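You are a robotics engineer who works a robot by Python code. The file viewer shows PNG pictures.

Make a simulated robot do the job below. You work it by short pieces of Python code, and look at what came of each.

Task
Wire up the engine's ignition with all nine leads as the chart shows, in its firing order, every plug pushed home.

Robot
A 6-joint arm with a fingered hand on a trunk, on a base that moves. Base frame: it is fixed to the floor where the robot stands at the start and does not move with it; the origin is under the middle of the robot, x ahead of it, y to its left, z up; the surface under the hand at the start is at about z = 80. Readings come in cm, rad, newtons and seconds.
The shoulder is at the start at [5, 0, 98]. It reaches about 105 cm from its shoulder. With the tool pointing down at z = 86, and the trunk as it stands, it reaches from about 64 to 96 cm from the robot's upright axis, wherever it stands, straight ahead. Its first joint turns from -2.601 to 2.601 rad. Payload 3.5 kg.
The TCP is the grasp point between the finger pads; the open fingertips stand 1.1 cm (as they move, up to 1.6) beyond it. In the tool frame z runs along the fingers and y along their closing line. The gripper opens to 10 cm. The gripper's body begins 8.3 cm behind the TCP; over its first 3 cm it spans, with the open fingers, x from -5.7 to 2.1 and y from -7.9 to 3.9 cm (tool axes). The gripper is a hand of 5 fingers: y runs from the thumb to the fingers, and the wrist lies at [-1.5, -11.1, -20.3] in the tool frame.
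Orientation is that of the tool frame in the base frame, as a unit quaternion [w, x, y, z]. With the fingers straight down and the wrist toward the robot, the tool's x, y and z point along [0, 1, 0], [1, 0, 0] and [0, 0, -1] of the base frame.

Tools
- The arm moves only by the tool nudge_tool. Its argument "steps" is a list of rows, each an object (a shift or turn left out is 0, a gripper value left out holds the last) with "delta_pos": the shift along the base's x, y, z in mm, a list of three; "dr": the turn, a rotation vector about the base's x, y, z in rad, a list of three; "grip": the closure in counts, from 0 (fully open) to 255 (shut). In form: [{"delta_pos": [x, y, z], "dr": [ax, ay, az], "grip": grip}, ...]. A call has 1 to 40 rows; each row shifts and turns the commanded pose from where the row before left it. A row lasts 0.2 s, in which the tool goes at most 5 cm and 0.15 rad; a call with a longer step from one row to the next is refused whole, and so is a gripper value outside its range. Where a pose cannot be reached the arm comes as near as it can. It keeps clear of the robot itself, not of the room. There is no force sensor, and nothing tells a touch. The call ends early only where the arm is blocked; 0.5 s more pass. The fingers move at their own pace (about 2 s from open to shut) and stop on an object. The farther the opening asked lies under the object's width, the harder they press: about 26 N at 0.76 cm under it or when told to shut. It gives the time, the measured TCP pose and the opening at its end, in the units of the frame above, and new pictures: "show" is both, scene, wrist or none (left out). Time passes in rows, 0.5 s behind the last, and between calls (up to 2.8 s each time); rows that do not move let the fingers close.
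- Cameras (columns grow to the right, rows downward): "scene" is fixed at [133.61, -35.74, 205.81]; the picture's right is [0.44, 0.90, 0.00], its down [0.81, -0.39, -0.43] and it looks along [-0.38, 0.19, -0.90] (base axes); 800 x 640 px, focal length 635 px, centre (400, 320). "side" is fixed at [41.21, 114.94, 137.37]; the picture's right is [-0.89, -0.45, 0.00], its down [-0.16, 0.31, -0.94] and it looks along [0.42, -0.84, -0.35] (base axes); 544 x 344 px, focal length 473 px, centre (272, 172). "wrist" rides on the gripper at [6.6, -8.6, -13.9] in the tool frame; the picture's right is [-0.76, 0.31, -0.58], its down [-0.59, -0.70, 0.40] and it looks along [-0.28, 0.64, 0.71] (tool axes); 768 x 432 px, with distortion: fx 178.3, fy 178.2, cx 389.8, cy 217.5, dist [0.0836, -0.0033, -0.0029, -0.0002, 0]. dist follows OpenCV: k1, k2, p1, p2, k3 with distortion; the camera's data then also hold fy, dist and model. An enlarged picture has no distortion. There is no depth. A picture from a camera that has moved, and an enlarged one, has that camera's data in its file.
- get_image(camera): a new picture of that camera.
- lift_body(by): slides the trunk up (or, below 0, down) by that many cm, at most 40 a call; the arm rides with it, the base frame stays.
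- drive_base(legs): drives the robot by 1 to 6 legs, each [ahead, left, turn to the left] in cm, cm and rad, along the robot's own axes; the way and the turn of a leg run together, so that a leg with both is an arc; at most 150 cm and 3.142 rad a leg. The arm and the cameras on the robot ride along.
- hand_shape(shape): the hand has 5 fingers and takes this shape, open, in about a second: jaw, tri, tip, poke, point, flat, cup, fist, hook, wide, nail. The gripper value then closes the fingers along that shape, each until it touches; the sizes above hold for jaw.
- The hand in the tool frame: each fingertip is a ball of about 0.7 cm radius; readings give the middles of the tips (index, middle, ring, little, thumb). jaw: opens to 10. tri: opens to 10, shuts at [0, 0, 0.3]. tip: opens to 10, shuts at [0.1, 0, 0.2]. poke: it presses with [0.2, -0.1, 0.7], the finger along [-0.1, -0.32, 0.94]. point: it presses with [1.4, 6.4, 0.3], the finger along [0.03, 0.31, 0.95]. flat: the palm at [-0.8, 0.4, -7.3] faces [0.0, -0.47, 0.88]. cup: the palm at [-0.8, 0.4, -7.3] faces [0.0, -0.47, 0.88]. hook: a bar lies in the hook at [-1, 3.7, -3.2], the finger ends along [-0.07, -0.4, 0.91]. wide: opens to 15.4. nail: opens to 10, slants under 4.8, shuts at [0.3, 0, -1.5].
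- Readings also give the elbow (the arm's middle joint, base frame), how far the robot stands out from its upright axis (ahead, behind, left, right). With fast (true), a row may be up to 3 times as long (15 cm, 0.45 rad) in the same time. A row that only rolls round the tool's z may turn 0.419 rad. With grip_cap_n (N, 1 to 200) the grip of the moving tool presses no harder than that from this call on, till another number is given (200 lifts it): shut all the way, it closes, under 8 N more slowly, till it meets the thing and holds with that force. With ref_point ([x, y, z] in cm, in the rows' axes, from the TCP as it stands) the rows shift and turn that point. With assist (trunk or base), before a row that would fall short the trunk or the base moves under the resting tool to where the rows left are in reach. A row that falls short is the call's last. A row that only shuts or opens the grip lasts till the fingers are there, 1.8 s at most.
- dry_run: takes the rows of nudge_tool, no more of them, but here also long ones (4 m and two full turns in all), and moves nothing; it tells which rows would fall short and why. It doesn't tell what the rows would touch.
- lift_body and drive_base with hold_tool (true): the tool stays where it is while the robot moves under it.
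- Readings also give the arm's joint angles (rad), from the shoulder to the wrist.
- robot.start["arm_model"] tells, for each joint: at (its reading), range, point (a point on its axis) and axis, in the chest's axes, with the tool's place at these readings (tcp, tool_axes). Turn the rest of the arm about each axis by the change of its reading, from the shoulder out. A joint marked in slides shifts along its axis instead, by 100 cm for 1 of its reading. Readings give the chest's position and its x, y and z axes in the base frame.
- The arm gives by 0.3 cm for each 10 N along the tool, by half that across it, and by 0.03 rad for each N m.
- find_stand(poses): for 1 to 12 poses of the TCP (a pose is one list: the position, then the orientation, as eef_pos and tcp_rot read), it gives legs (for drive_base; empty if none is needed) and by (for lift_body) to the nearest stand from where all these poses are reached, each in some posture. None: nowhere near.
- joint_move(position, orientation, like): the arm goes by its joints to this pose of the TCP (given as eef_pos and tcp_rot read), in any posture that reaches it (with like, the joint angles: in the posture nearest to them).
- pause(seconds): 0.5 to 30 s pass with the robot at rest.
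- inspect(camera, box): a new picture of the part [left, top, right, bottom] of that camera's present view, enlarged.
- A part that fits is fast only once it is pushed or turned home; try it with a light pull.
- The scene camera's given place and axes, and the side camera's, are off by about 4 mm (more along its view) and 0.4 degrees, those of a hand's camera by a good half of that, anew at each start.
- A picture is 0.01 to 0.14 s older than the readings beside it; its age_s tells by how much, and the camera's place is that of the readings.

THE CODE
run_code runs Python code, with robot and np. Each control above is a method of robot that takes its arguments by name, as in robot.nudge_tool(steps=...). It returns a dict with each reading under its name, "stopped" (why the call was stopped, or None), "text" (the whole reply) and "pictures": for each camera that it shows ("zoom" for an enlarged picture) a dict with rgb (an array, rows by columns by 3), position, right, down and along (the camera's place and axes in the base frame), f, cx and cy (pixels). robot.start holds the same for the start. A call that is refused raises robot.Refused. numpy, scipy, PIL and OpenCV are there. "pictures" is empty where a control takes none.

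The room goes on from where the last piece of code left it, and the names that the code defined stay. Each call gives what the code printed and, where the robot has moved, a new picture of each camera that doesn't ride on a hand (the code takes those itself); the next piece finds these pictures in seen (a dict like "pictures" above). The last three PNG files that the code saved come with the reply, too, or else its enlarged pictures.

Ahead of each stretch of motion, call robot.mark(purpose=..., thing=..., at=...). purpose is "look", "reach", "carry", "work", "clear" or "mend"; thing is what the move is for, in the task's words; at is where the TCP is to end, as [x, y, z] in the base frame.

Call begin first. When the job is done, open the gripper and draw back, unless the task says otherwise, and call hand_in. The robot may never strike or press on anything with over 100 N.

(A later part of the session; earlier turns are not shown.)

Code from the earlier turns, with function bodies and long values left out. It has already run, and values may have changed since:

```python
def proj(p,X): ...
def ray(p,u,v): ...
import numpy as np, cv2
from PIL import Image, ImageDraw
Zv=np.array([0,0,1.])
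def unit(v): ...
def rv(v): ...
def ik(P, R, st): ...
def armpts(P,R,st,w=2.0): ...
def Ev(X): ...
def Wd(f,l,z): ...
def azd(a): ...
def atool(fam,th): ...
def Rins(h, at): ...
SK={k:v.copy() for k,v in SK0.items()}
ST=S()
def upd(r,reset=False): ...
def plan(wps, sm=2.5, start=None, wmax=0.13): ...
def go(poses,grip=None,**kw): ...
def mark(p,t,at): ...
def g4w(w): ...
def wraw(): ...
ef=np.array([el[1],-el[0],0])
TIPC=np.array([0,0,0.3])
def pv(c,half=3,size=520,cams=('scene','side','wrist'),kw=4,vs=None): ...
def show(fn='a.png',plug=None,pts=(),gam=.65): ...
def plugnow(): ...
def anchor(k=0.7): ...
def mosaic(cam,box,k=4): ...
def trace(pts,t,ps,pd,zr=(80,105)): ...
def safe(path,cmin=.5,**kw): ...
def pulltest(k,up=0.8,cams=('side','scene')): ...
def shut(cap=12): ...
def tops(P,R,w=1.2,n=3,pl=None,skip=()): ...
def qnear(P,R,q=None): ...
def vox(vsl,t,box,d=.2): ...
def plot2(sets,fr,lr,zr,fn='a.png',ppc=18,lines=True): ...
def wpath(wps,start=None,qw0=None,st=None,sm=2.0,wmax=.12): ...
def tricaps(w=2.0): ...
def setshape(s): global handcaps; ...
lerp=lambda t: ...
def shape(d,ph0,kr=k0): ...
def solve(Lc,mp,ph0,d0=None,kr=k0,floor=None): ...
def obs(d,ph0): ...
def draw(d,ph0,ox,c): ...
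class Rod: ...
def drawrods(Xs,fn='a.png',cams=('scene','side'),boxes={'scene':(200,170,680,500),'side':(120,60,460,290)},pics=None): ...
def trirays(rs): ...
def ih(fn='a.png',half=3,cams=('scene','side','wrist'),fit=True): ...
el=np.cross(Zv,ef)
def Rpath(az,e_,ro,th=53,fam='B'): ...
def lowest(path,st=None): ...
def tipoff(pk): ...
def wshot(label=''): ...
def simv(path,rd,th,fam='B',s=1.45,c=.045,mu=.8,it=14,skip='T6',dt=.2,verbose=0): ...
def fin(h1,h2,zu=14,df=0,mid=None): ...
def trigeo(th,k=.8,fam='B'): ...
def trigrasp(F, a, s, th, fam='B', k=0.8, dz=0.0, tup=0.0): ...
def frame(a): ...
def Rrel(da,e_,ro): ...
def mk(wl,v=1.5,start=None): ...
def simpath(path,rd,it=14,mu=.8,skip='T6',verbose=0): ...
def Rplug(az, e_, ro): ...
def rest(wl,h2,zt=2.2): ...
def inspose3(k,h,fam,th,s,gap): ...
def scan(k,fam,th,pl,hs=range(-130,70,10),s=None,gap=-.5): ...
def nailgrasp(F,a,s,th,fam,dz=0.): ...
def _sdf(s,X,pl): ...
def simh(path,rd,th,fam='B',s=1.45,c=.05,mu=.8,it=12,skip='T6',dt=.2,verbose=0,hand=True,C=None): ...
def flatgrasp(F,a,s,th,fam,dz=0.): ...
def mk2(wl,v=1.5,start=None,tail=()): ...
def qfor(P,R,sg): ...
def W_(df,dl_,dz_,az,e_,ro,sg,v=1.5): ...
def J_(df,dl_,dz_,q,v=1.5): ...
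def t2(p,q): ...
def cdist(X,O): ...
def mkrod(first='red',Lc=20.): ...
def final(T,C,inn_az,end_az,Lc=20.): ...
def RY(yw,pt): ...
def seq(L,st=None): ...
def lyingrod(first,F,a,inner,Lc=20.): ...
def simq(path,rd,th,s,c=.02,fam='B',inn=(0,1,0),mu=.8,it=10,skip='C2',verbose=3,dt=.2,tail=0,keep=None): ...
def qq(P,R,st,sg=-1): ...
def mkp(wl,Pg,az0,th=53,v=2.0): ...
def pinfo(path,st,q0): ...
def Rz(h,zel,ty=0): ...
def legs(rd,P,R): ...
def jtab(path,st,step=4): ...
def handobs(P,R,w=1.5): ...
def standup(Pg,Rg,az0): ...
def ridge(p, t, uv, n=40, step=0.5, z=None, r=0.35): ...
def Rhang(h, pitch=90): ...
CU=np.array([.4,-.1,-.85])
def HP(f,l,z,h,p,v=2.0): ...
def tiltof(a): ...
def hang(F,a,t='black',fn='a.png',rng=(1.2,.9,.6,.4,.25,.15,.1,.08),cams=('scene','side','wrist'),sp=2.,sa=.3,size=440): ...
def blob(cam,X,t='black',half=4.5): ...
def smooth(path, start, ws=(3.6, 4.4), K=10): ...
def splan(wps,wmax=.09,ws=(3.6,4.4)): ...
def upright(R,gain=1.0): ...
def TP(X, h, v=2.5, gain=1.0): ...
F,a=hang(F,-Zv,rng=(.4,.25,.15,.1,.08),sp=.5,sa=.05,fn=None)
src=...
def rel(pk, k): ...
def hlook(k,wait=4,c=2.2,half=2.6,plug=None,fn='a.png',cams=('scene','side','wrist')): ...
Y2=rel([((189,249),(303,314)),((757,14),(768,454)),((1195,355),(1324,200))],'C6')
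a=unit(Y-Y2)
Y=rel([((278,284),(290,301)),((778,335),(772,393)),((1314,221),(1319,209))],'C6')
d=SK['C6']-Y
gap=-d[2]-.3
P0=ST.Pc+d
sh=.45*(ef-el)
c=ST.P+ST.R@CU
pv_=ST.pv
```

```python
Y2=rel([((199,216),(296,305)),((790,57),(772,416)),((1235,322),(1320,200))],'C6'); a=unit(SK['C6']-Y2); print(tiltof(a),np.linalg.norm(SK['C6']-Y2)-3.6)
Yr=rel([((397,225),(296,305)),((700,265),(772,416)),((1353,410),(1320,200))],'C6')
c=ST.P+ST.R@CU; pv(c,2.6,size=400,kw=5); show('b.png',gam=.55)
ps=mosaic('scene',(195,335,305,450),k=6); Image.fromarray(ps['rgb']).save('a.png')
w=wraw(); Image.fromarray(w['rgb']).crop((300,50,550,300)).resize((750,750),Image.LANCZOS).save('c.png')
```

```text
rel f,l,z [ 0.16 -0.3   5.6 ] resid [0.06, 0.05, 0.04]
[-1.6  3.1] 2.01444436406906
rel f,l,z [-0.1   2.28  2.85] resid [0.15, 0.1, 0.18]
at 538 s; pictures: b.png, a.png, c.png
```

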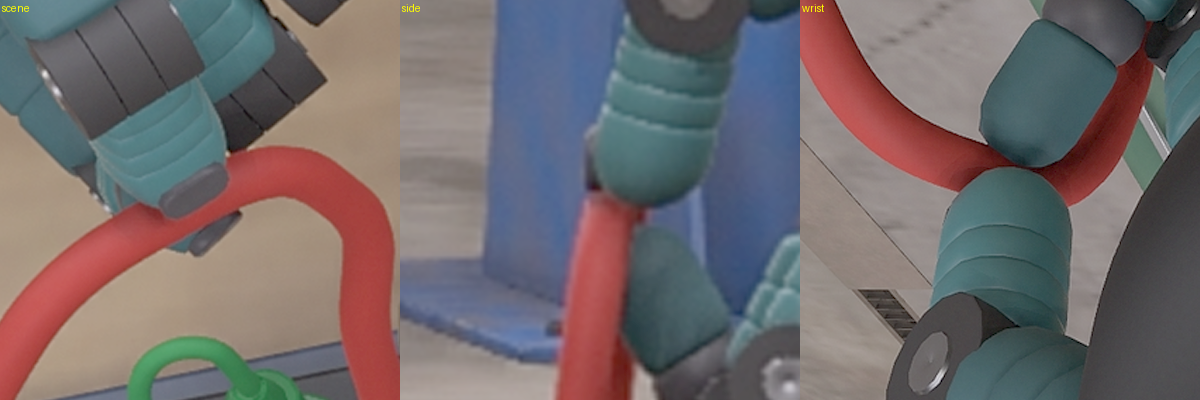

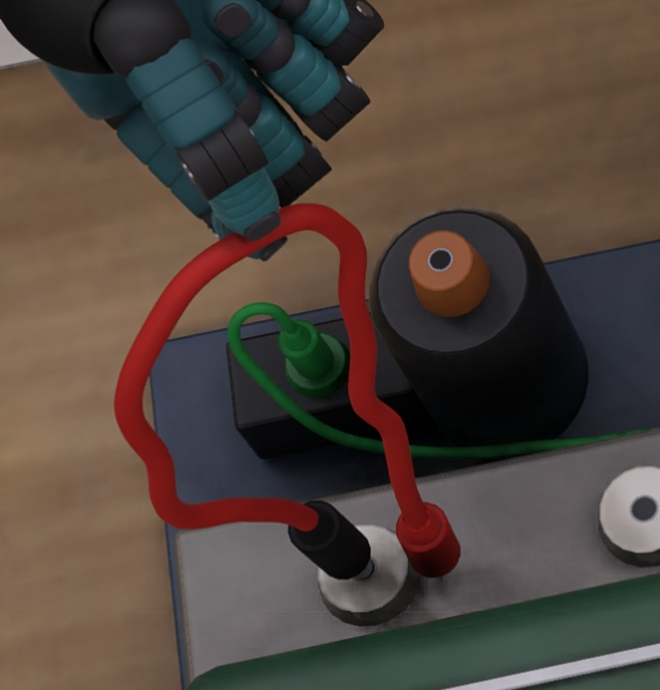

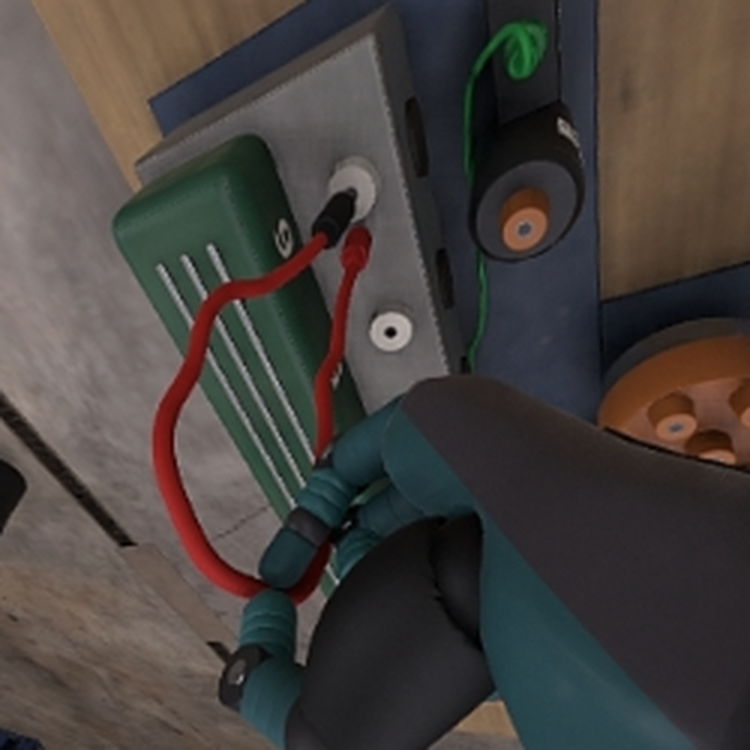

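```python
P1=ST.Pc+Zv*1.9-sh+azd(118)*2.2
mark('clear','bend of the red lead',P1-azd(28)*5)
go(splan([(P1,None,.7)],ws=(3.6,)))
hlook('C6',0,c=2.5,half=4)
```

```text
t 540.1 P [ 93.56 -40.22 117.61] E [ -1.682 -15.605 117.61 ] err [0.119 0.085 0.076] rerr [-0.003 -0.001 -0.   ] w 0.03 stopped None
   q [ 0.846  1.684  0.     0.239  0.84  -1.33   1.972] stand [-82.035  17.642 121.09 ] -0.032 idx [ 0.57  0.68 -1.49] thb [ 0.34 -0.93 -1.57]
at 541 s; pictures: scene, side, a.png
```

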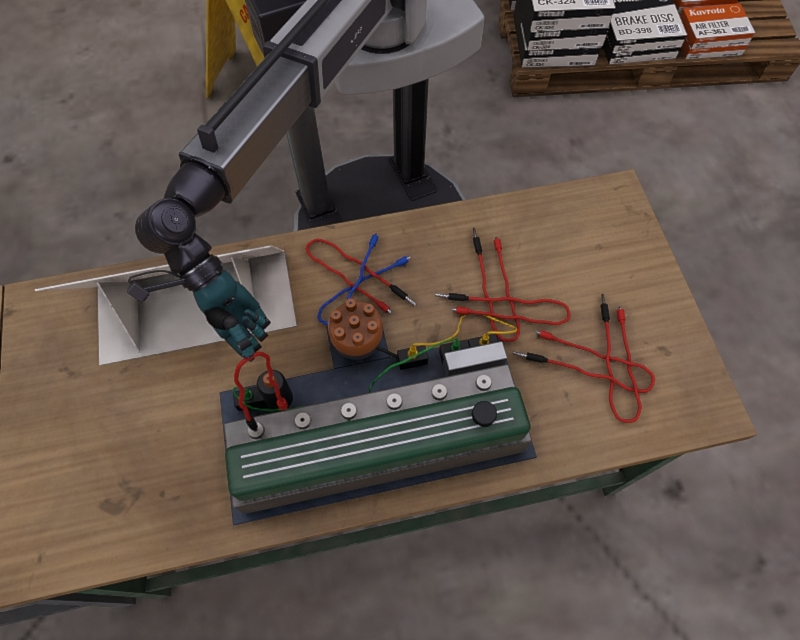

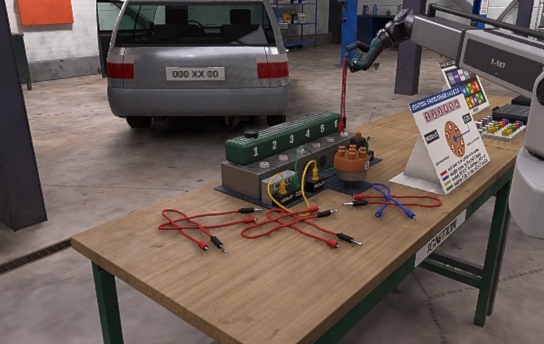

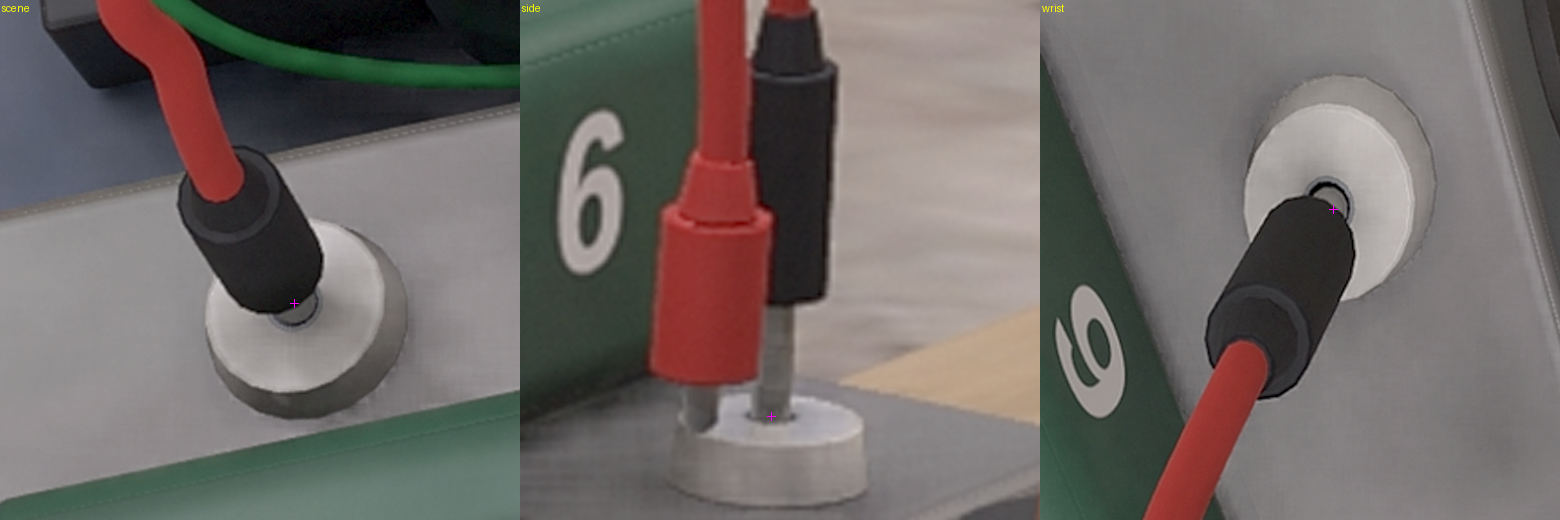

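```python
z=ST.Rc[:,2]
path=[(ST.Pc,ST.Rc)]*2+plan([(ST.Pc-z*6-Zv*.3,None,1.3)],sm=2)
go(path,grip=g4w(3.0))
upd(robot.pause(seconds=3))
hlook('C6',0,c=3,half=6)
ps=mosaic('scene',(195,335,325,450),k=6); Image.fromarray(ps['rgb']).save('b.png')
pd=mosaic('side',(300,40,400,160),k=6); Image.fromarray(pd['rgb']).save('c.png')
```

```text
t 547.1 P [ 87.65 -41.75 117.48] E [ -7.07  -18.476 117.48 ] err [0.014 0.066 0.123] rerr [-0.     0.     0.003] w 2.99 stopped None
   q [ 0.927  1.684  0.     0.215  0.859 -1.389  1.918] stand [-82.055  17.637 121.09 ] -0.032 idx [ 0.22  2.34 -1.44] thb [ 0.2  -2.32 -1.51]
at 550 s; pictures: scene, side, a.png, b.png, c.png
```

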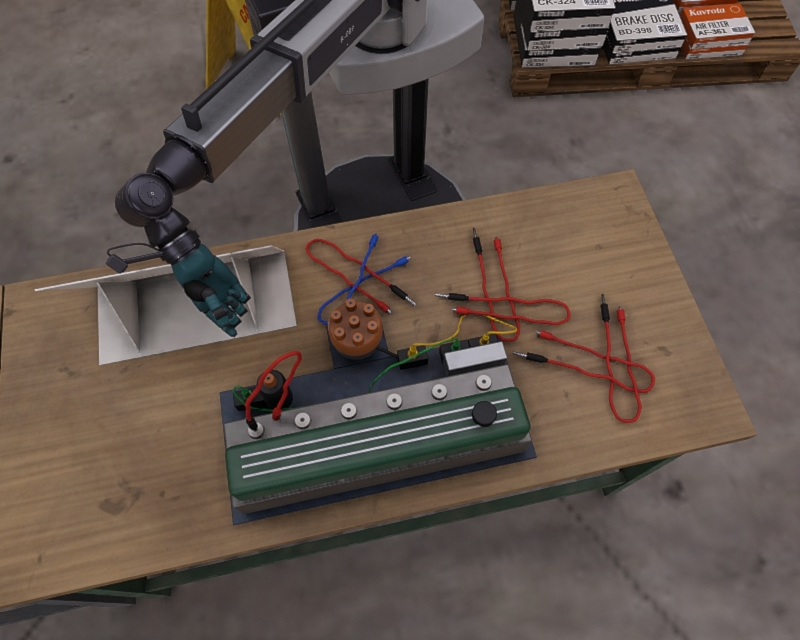

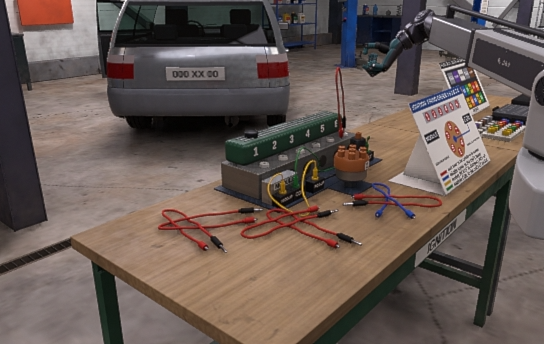

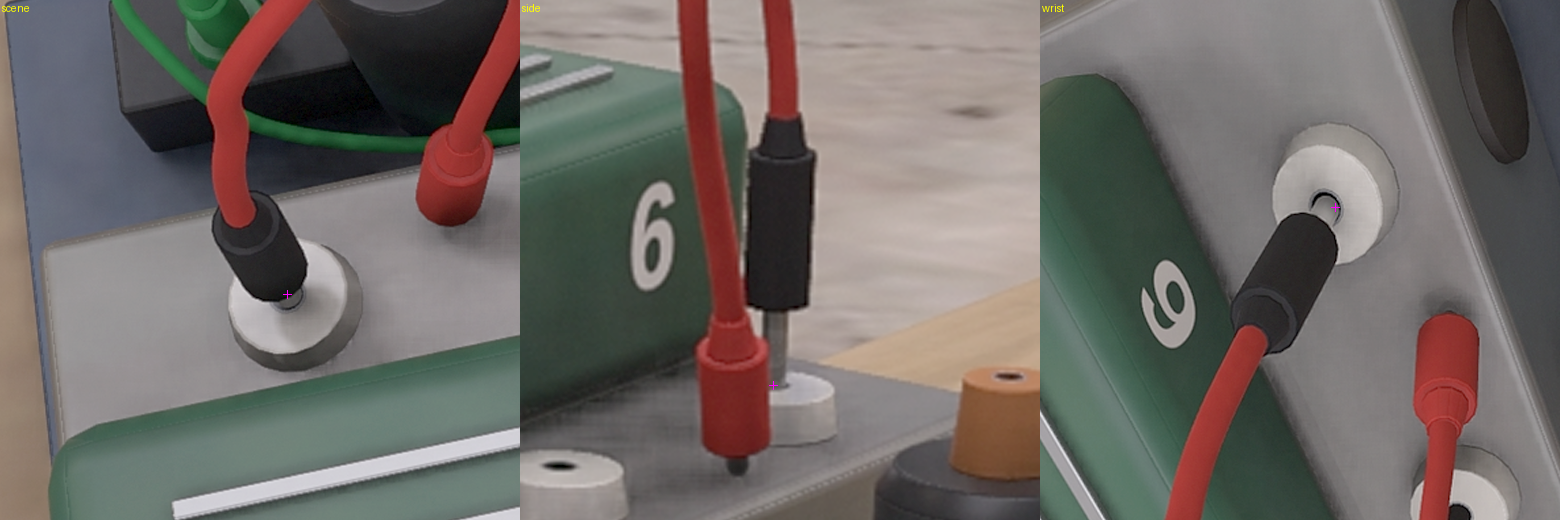

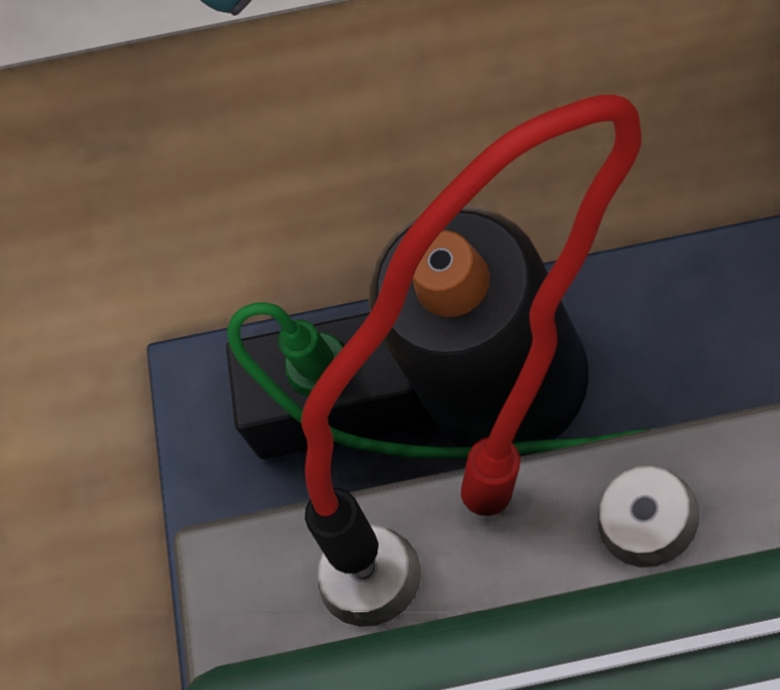

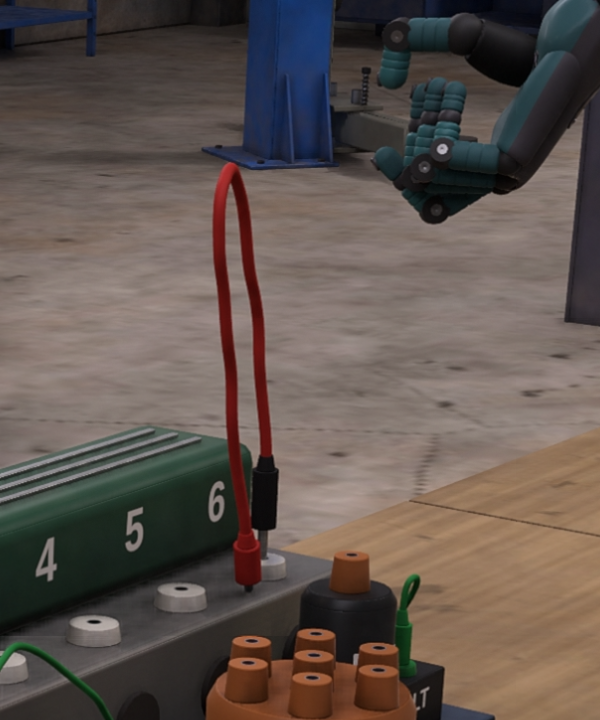

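```python
Fb,ab=hang(SK['C6']+Zv*1.9,unit(-Zv-.05*azd(110)),'black',fn='a.png',rng=(.4,.25,.15,.1,.08),sp=.3,sa=.1)
Y=rel([((453,168),(288,296)),((733,349),(776,385)),((1446,396),(1326,206))],'C6') if False else None
Yr,e=trirays([ray(ps,492,462),ray(pd,247,546)]); print(Ev(Yr),e); Yt,e=trirays([ray(ps,486,500),ray(pd,248,580)]); print(Ev(Yt),e)
Fr,ar=hang(Yt,unit(Yt-Yr),'red',fn='b.png',rng=(.4,.25,.15,.1,.08),sp=.5,sa=.3)
o=trace([(318,490),(315,420),(340,365),(385,305),(420,230),(480,170),(540,128),(600,105),(628,130),(600,195),(570,265),(543,315),(535,375),(510,425)],'red',ps,pd,zr=(92,120))
```

```text
black F [  0.12 -21.94  92.13] tip [  0.26 -21.97  89.13] tilt [ 2.7 -0.6] [('scene', 9, 0.051), ('side', 34, 0.067), ('wrist', 50, 0.02)]
[[ -1.796 -17.327  91.972]] [0.02, 0.02]
[[ -1.468 -18.035  89.636]] [0.06, 0.06]
red F [ -1.46 -18.05  89.91] tip [ -1.39 -18.34  89.01] tilt [  4.4 -18.1] [('scene', 23, 0.024), ('side', 20, 0.068), ('wrist', 34, 0.022)]
(318, 490) [[0.0, -21.6, 98.1], [2.4, -20.3, 105.2]]
(315, 420) [[0.0, -20.3, 104.0], [2.4, -19.1, 110.6]]
(340, 365) [[-0.1, -18.9, 107.5], [1.6, -18.1, 112.2]]
(385, 305) [[-0.8, -17.2, 109.3], [0.6, -16.6, 113.0]]
(420, 230) [[-0.8, -15.3, 114.2]]
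(480, 170) [[-1.9, -13.6, 114.5]]
(540, 128) [[-3.7, -12.2, 112.2], [-2.8, -11.9, 114.4]]
(600, 105) [[-5.1, -10.8, 109.8], [-3.3, -10.4, 113.8]]
(628, 130) [[-6.1, -10.5, 105.3], [-3.5, -10.0, 111.5]]
(600, 195) [[-5.8, -11.9, 101.8], [-3.1, -11.3, 108.2]]
(570, 265) [[-5.0, -13.4, 98.8], [-2.7, -12.7, 104.6]]
(543, 315) [[-2.3, -14.0, 102.2]]
(535, 375) [[-2.1, -14.9, 98.1]]
(510, 425) [[-2.7, -16.6, 92.3], [-2.3, -16.4, 93.6], [-2.0, -16.3, 94.4]]
at 550 s; pictures: a.png, b.png
```

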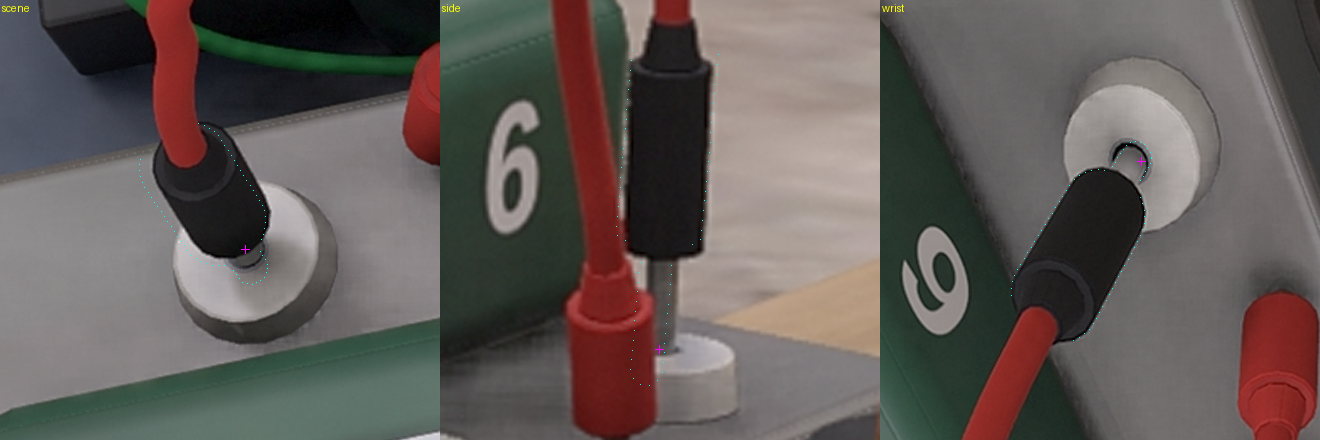

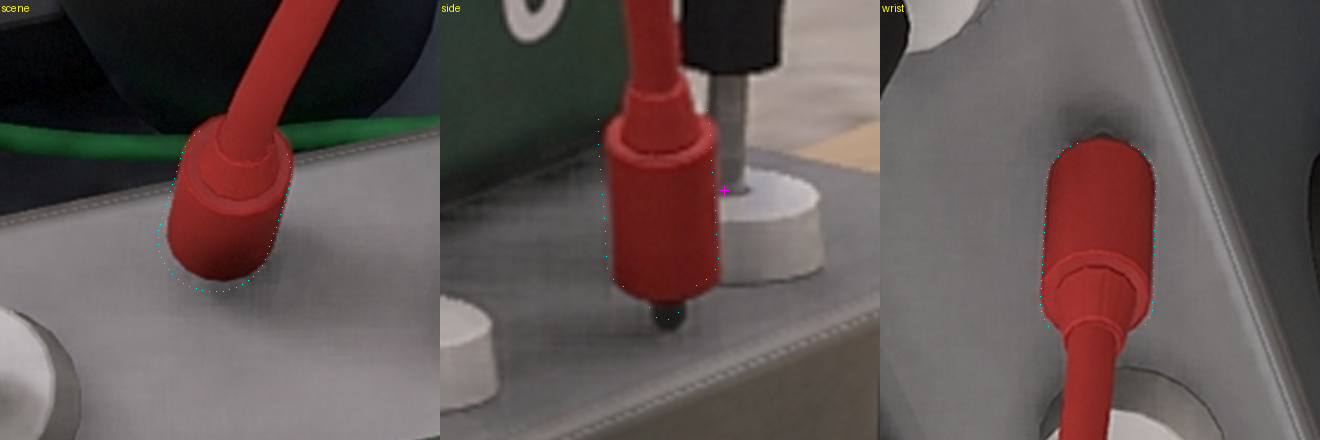

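```python
src='''
def dens(X,d=.5):
    X=np.array(X); s=np.r_[0,np.cumsum(np.linalg.norm(np.diff(X,axis=0),axis=1))]; t=np.arange(0,s[-1],d); return np.stack([np.interp(t,s,X[:,j]) for j in range(3)],1)
def lclear(path,O,w=2.8,st=None,near=0):
    best=(99,)
    for i,(P,R) in enumerate(path):
        X,r,n=armpts(P,R,st or ST.st,w); D=np.linalg.norm(X[:,None]-O[None],axis=2)-r[:,None]-.35
        if near: D[:,np.linalg.norm(O-P,axis=1)<near]=99
        a,b=np.unravel_index(D.argmin(),D.shape)
        if D[a,b]<best[0]: best=(round(float(D[a,b]),1),str(n[a]),i,Ev(O[b])[0].round(1).tolist())
    return best
def Rgrip(a,h,th,fam='B'):
    # hand on a standing plug with axis a
    R=Rins(h,atool(fam,th)); ax=np.cross(-Zv,unit(a)); return rv(unit(ax+1e-12)*np.arcsin(np.linalg.norm(ax)))@R
'''
open('lib28.py','w').write(src); exec(src)
Y2=rel([((246,226),(288,296)),((782,157),(776,387)),((1267,320),(1326,206))],'C6'); ab=unit(SK['C6']-Y2); Fb=Y2+ab*3.6; print(tiltof(ab),Fb[2]-SK['C6'][2])
O=dens([Y2]+[Wd(*p) for p in [(0,-21.6,98.1),(0,-20.3,104),(-.1,-18.9,107.5),(-.8,-17.2,109.3),(-.9,-15.3,113.5),(-1.9,-13.6,114.5),(-2.8,-11.9,114.4),(-3.3,-10.4,113.8),(-3.5,-10,111.5),(-3.1,-11.3,108.2),(-2.7,-12.7,104.6),(-2.3,-14,102.2),(-2.1,-14.9,98.1),(-2,-16.3,94.4),(-1.8,-17.3,92),(-1.45,-18.1,89.6)]])
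setshape('tip')
for h in (25,35,45,55):
  for th in (55,62,68):
    R=Rins(h,atool('B',th)); P=SK['C6']+Zv*2.4-R@TIPC; P1=P+Zv*1.9
    print(h,th,ik(P,R,ST.st)[0][3:].round(2),tops(P,R,1.5,3,skip=('sC6',)),lclear([(P1,R)],O,near=2.5))
```

```text
rel f,l,z [-0.06  0.28  5.53] resid [0.07, 0.05, 0.05]
[ 0.6 -2.9] 1.937422112780709
25 55 [ 0.24  0.08 -0.53  0.76] [('chart', -0.91, 'boom'), ('cover', 1.62, 'idx'), ('pLT', 2.68, 'lit')] (1.7, 'mid', 0, [-0.0, -21.6, 96.9])
25 62 [ 0.25 -0.08 -0.63  0.83] [('chart', 0.53, 'boom'), ('cover', 1.61, 'idx'), ('block', 2.92, 'thb')] (1.5, 'mid', 0, [-0.0, -21.6, 97.4])
25 68 [ 0.25 -0.19 -0.71  0.87] [('cover', 1.6, 'idx'), ('chart', 1.64, 'boom'), ('block', 2.92, 'thb')] (0.7, 'cam', 0, [-3.4, -10.1, 112.3])
35 55 [ 0.25  0.37 -0.59  0.37] [('chart', -0.86, 'boom'), ('cover', 1.4, 'idx'), ('block', 2.92, 'thb')] (1.7, 'mid', 0, [-0.0, -21.6, 96.9])
35 62 [ 0.25  0.18 -0.64  0.48] [('chart', 0.49, 'boom'), ('cover', 1.39, 'idx'), ('block', 2.92, 'thb')] (1.4, 'mid', 0, [-0.0, -21.6, 96.9])
35 68 [ 0.26  0.03 -0.69  0.55] [('cover', 1.39, 'idx'), ('chart', 1.62, 'boom'), ('block', 2.92, 'thb')] (1.2, 'mid', 0, [-0.0, -21.6, 97.4])
45 55 [ 0.26  0.58 -0.68  0.06] [('chart', -0.97, 'boom'), ('cover', 1.22, 'idx'), ('block', 2.92, 'thb')] (1.8, 'mid', 0, [-0.0, -21.6, 96.9])
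45 62 [ 0.26  0.39 -0.7   0.16] [('chart', 0.48, 'boom'), ('cover', 1.21, 'idx'), ('block', 2.92, 'thb')] (1.5, 'mid', 0, [-0.0, -21.6, 96.9])
45 68 [ 0.27  0.24 -0.72  0.24] [('cover', 1.08, 'idx'), ('chart', 1.46, 'boom'), ('block', 2.92, 'thb')] (1.3, 'mid', 0, [-0.0, -21.6, 97.4])
55 55 [ 0.28  0.72 -0.81 -0.17] [('chart', -0.88, 'boom'), ('cover', 1.05, 'mid'), ('block', 2.92, 'thb')] (1.8, 'mid', 0, [-0.0, -21.6, 96.9])
55 62 [ 0.28  0.55 -0.8  -0.1 ] [('chart', 0.39, 'boom'), ('cover', 0.89, 'mid'), ('block', 2.92, 'thb')] (1.5, 'mid', 0, [-0.0, -21.6, 96.9])
55 68 [ 0.28  0.41 -0.79 -0.04] [('cover', 0.71, 'idx'), ('chart', 1.47, 'boom'), ('block', 2.92, 'thb')] (1.3, 'mid', 0, [-0.0, -21.6, 97.4])
at 550 s; pictures: none, as the robot has not moved
```

```python
Rg=Rins(35,atool('B',68)); G=Fb-ab*2.85; Pg=G-Rg@TIPC; H=azd(35)
Pa=Pg-H*6.5+Zv*5; Pb=Pg-H*2.2+Zv*.7; qa=ik(Pa,Rg,ST.st)[0][4:]; qb=ik(Pb,Rg,ST.st)[0][4:]; qw=qnear(ST.Pc,ST.Rc)[4:]
path=wpath([(Wd(-8.5,-22,108),qw*.35+qa*.65,2.2),(Pa,qa,2.0),(Pb,qb,1.2)])
print(lclear(path,O,w=3.2),lclear(path[:8],O,w=8))
if safe(path,.5,w=3.2,table=True):
    mark('reach','black plug in cylinder 6',Pg)
    upd(robot.hand_shape(shape='tip')); go(path,grip=g4w(3.0)); anchor()
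    T=(ST.Pc+ST.tips@ST.Rc.T)[[0,4]]; pv(G-H*1,3.6,size=520); show('a.png',(Fb,ab,'black'),pts=list(T))
```

```text
(2.1, 'idx', 24, [-0.1, -21.7, 95.4]) (5.6, 'idx', 0, [-0.9, -16.2, 111.5])
rows 25 clear (2.75, 'cover', 'idx', 24) qmargin (np.float64(0.436), 24, array([ 0.76,  1.47,  0.  ,  0.24,  0.05, -0.74,  0.51])) jump 0.08 qend [ 0.76  1.47  0.    0.24  0.05 -0.74  0.51]
   self 5.73
t 556.5 P [ 91.72 -47.42  95.65] E [ -1.786 -23.036  95.65 ] err [ 0.177 -0.024 -0.014] rerr [ 0.006  0.    -0.005] w 3.31 stopped None
   q [ 0.754  1.475  0.     0.246  0.049 -0.742  0.524] stand [-82.028  17.654 121.09 ] -0.032 idx [0.04 2.19 0.33] thb [ 0.04 -2.27  0.35]
anchor: cam-tcp [ 0.035 -0.045  0.079] Pc [ 91.679 -47.428  95.682]
at 557 s; pictures: scene, side, a.png
```

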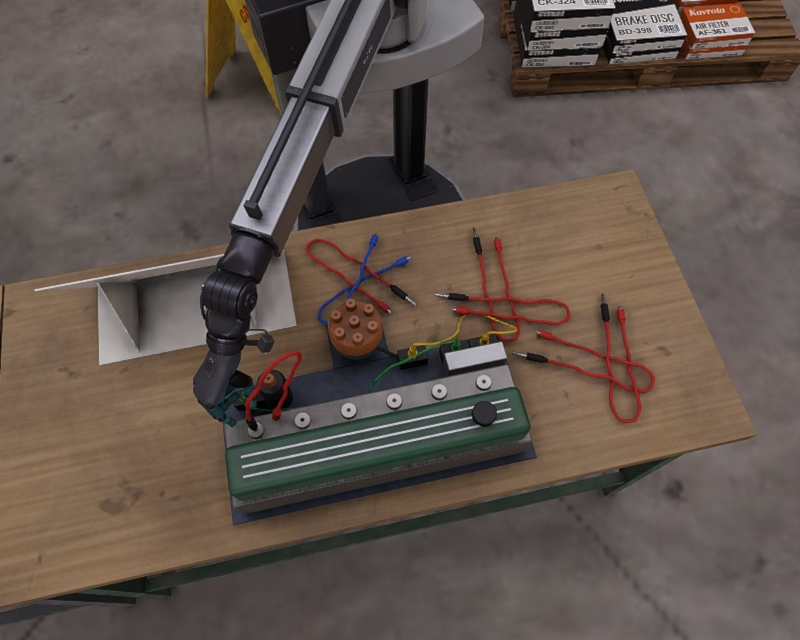

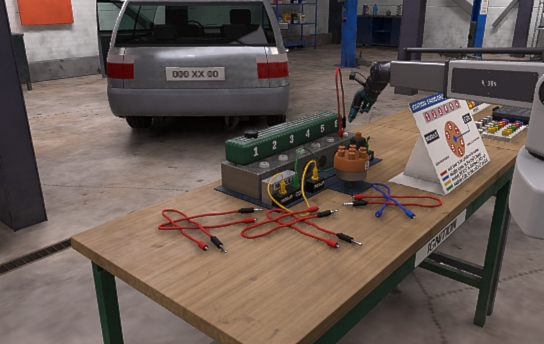

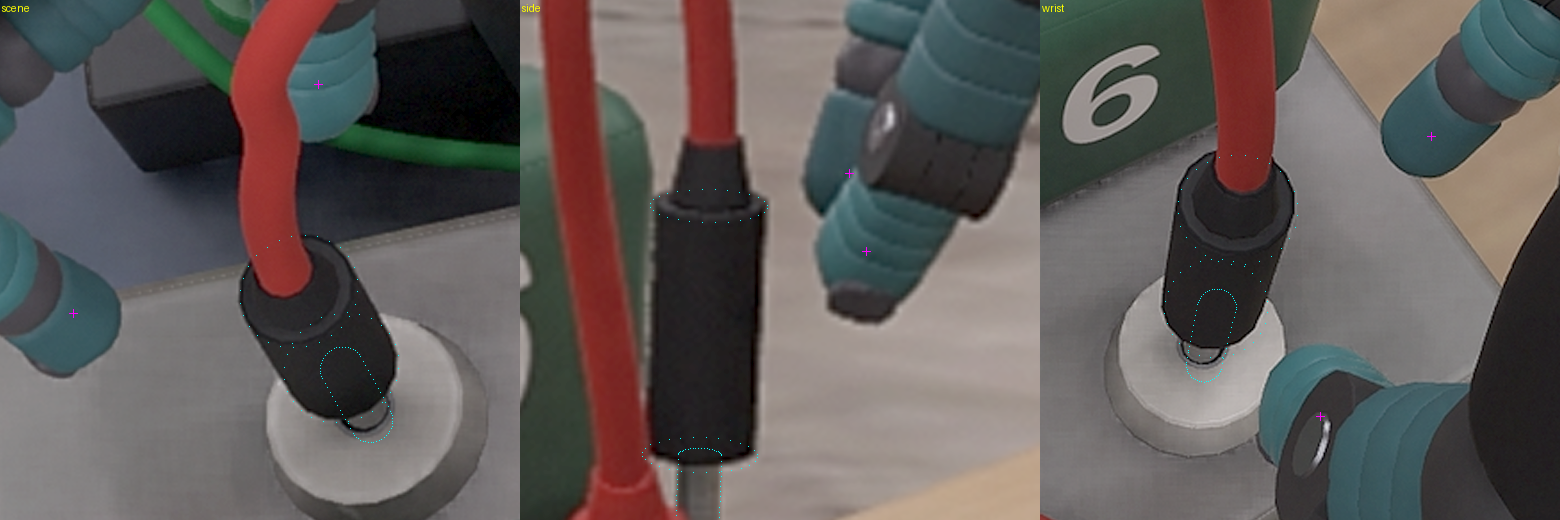

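```python
mid=ST.tips[[0,4]].mean(0); Pg=G-Rg@mid
go(plan([(Pg,Rg,.7)],sm=1.5)); shut(200)
ST.t='black'; T=(ST.P+ST.tips@ST.R.T)[[0,4]]; print('mid-G',np.round(ST.Rc.T@(T.mean(0)-G),2))
pv(G-Zv*1.2,3.6,size=520); show('a.png',(Fb,ab,'black'),pts=list(T))
```

```text
t 558.0 P [ 93.66 -46.65  94.97] E [ -0.08  -21.833  94.97 ] err [ 0.103 -0.003 -0.016] rerr [-0.003  0.004  0.006] w 3.31 stopped None
   q [ 0.728  1.464  0.     0.255  0.023 -0.731  0.552] stand [-82.028  17.654 121.09 ] -0.032 idx [0.04 2.19 0.33] thb [ 0.04 -2.27  0.35]
t 560.5 P [ 93.69 -46.63  94.99] E [ -0.055 -21.807  94.99 ] err [0.133 0.017 0.004] rerr [-0.003  0.004  0.006] w 0.91 stopped None
   q [ 0.726  1.464  0.     0.255  0.021 -0.73   0.552] stand [-82.018  17.656 121.09 ] -0.032 idx [0.05 1.43 0.19] thb [-0.03 -1.03  0.16]
mid-G [ 0.09  0.27 -0.12]
at 561 s; pictures: scene, side, a.png
```

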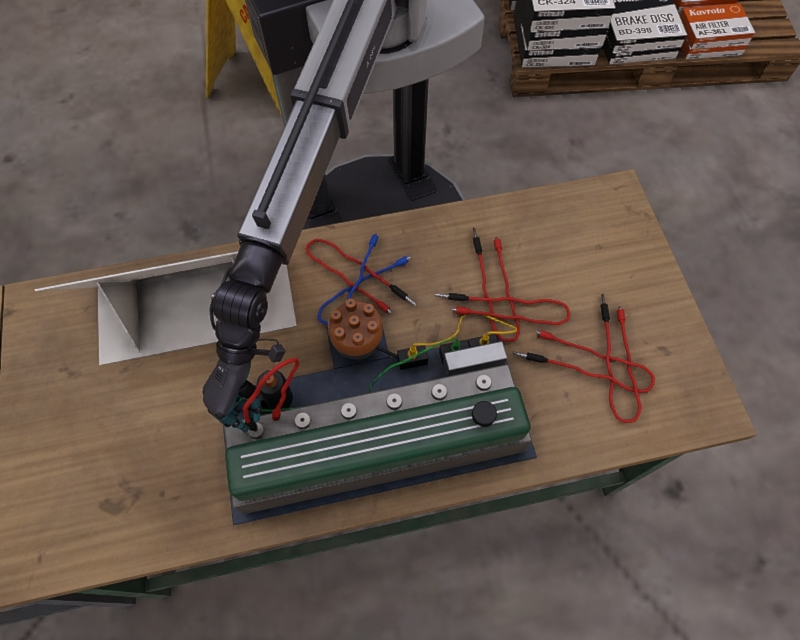

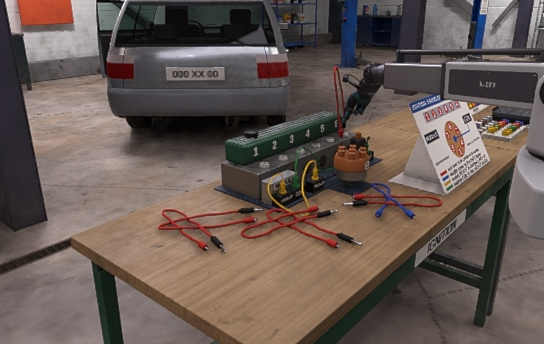

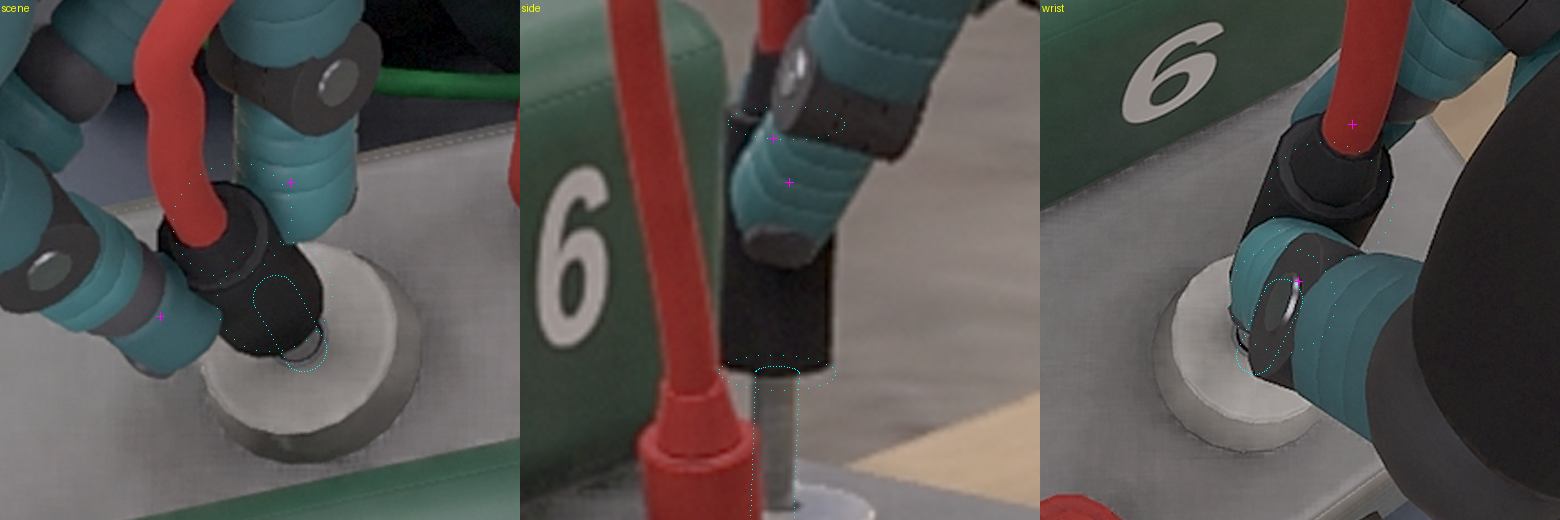

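```python
z0=ST.P[2]; d=1.95+.6
path=plan([(ST.Pc-Zv*d,None,.4)],sm=1.5); print(tops(*path[-1],1.5,3,skip=('sC6',)))
mark('work','push the black plug home in cylinder 6',path[-1][0]); go(path); print('travel',z0-ST.P[2])
ST.pushv=pv(SK['C6']+Zv*1.2,2.8,size=390,kw=2.8); show('a.png',(SK['C6'],-Zv,'black'))
```

```text
[('cover', 1.46, 'idx'), ('chart', 1.48, 'boom'), ('block', 2.78, 'thb')]
t 562.5 P [ 93.58 -46.56  93.02] E [ -0.179 -21.764  93.02 ] err [0.023 0.087 0.584] rerr [-0.004  0.     0.002] w 0.92 stopped None
   q [ 0.728  1.435  0.     0.257  0.024 -0.696  0.548] stand [-82.105  17.759 121.11 ] -0.032 idx [0.05 1.43 0.19] thb [ 0.13 -1.05  0.21]
travel 1.9699999999999989
at 563 s; pictures: scene, side, a.png
```

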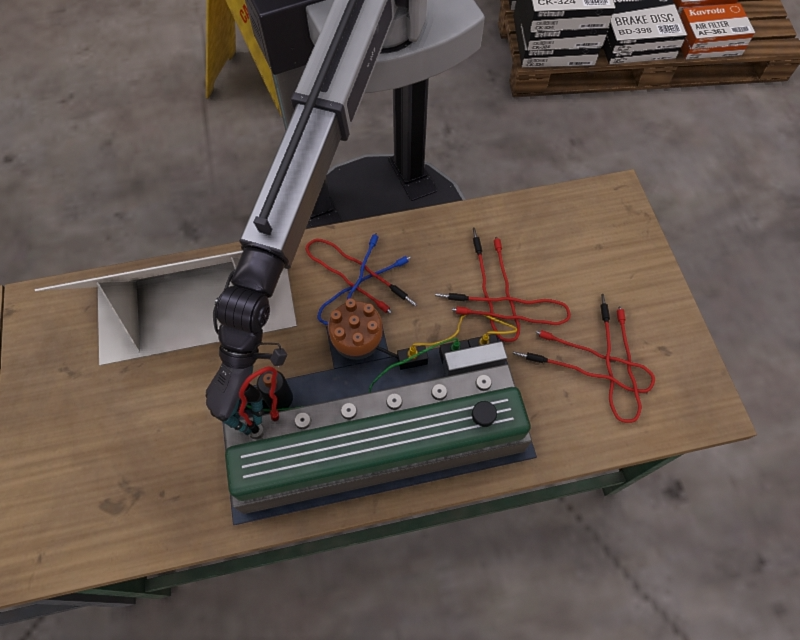

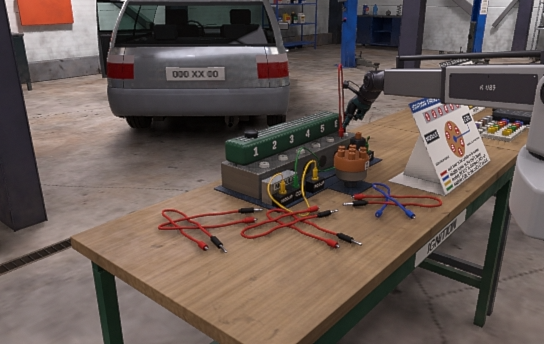

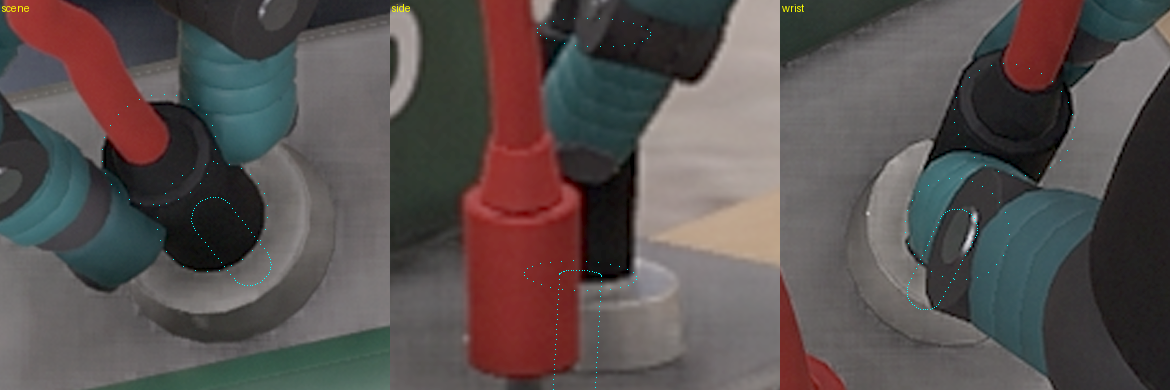

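```python
mark('work','light pull on the black plug in cylinder 6',ST.Pc+Zv*.8)
pulltest('C6',.82,cams=('scene','side','wrist'))
```

```text
t 564.0 P [ 93.45 -46.63  92.91] E [ -0.289 -21.863  92.91 ] err [-0.107  0.017 -0.346] rerr [-0.001  0.005  0.005] w 0.84 stopped None
   q [ 0.728  1.44   0.     0.257  0.024 -0.705  0.548] stand [-81.975  17.605 121.06 ] -0.032 idx [0.12 1.25 0.3 ] thb [-0.02 -1.07  0.22]
rose -0.11
at 564 s; pictures: scene, side
```

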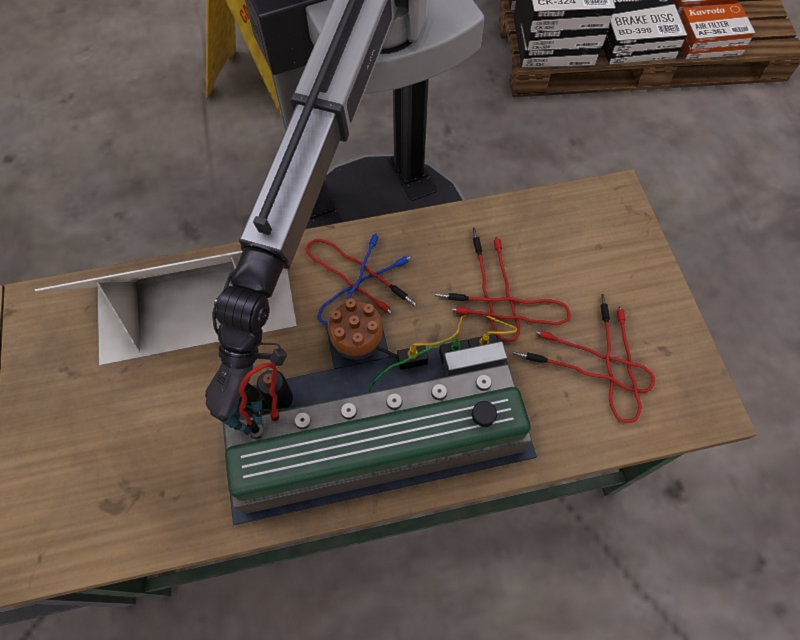

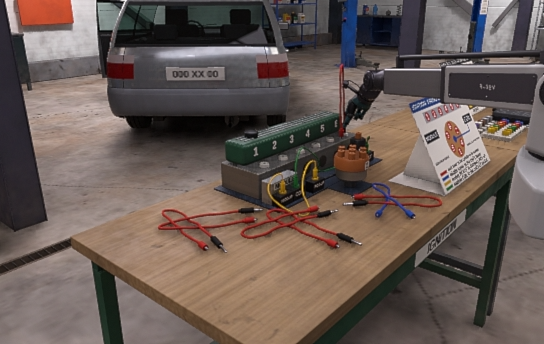

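```python
src='''
def pulltest(k,up=0.8,cams=('side','scene')):
    z0=ST.P[2]; go(plan([(ST.Pc+Zv*up,None,0.3)],sm=1.0)); print('rose',round(ST.P[2]-z0,2),'pull',round(ST.Pc[2]-ST.P[2],2))
def letgo(k,H,back=3.0,up=.8,w=2.8,name=''):
    P0=ST.Pc-Zv*.2; P1=P0-H*back+Zv*up
    if k and k not in ST.plugged: ST.plugged.append(k)
    mark('clear',name or 'plug in '+k,P1)
    go([(P0,ST.Rc)]*3+plan([(P1,None,1.0)],start=(P0,ST.Rc),sm=1.5),grip=g4w(w))
'''
open('lib29.py','w').write(src); exec(src)
letgo('C6',H,back=3.2,up=.6,name='black plug in cylinder 6'); upd(robot.pause(seconds=2)); anchor()
pv(SK['C6']+Zv*1.5+azd(110)*2,4.5,size=520); show('a.png',(SK['C6'],-Zv,'black'))
ps=mosaic('scene',(195,335,325,450),k=6); Image.fromarray(ps['rgb']).save('b.png')
pd=mosaic('side',(300,40,400,160),k=6); Image.fromarray(pd['rgb']).save('c.png')
```

```text
t 566.8 P [ 90.54 -47.75  93.72] E [ -2.856 -23.633  93.72 ] err [-0.039  0.068  0.064] rerr [-0.003  0.004  0.004] w 3.19 stopped None
   q [ 0.768  1.445  0.     0.243  0.065 -0.712  0.489] stand [-82.031  17.622 121.07 ] -0.032 idx [0.02 2.12 0.5 ] thb [-0.05 -2.23  0.18]
anchor: cam-tcp [ 0.037  0.04  -0.03 ] Pc [ 90.502 -47.764  93.662]
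at 569 s; pictures: scene, side, a.png, b.png, c.png
```

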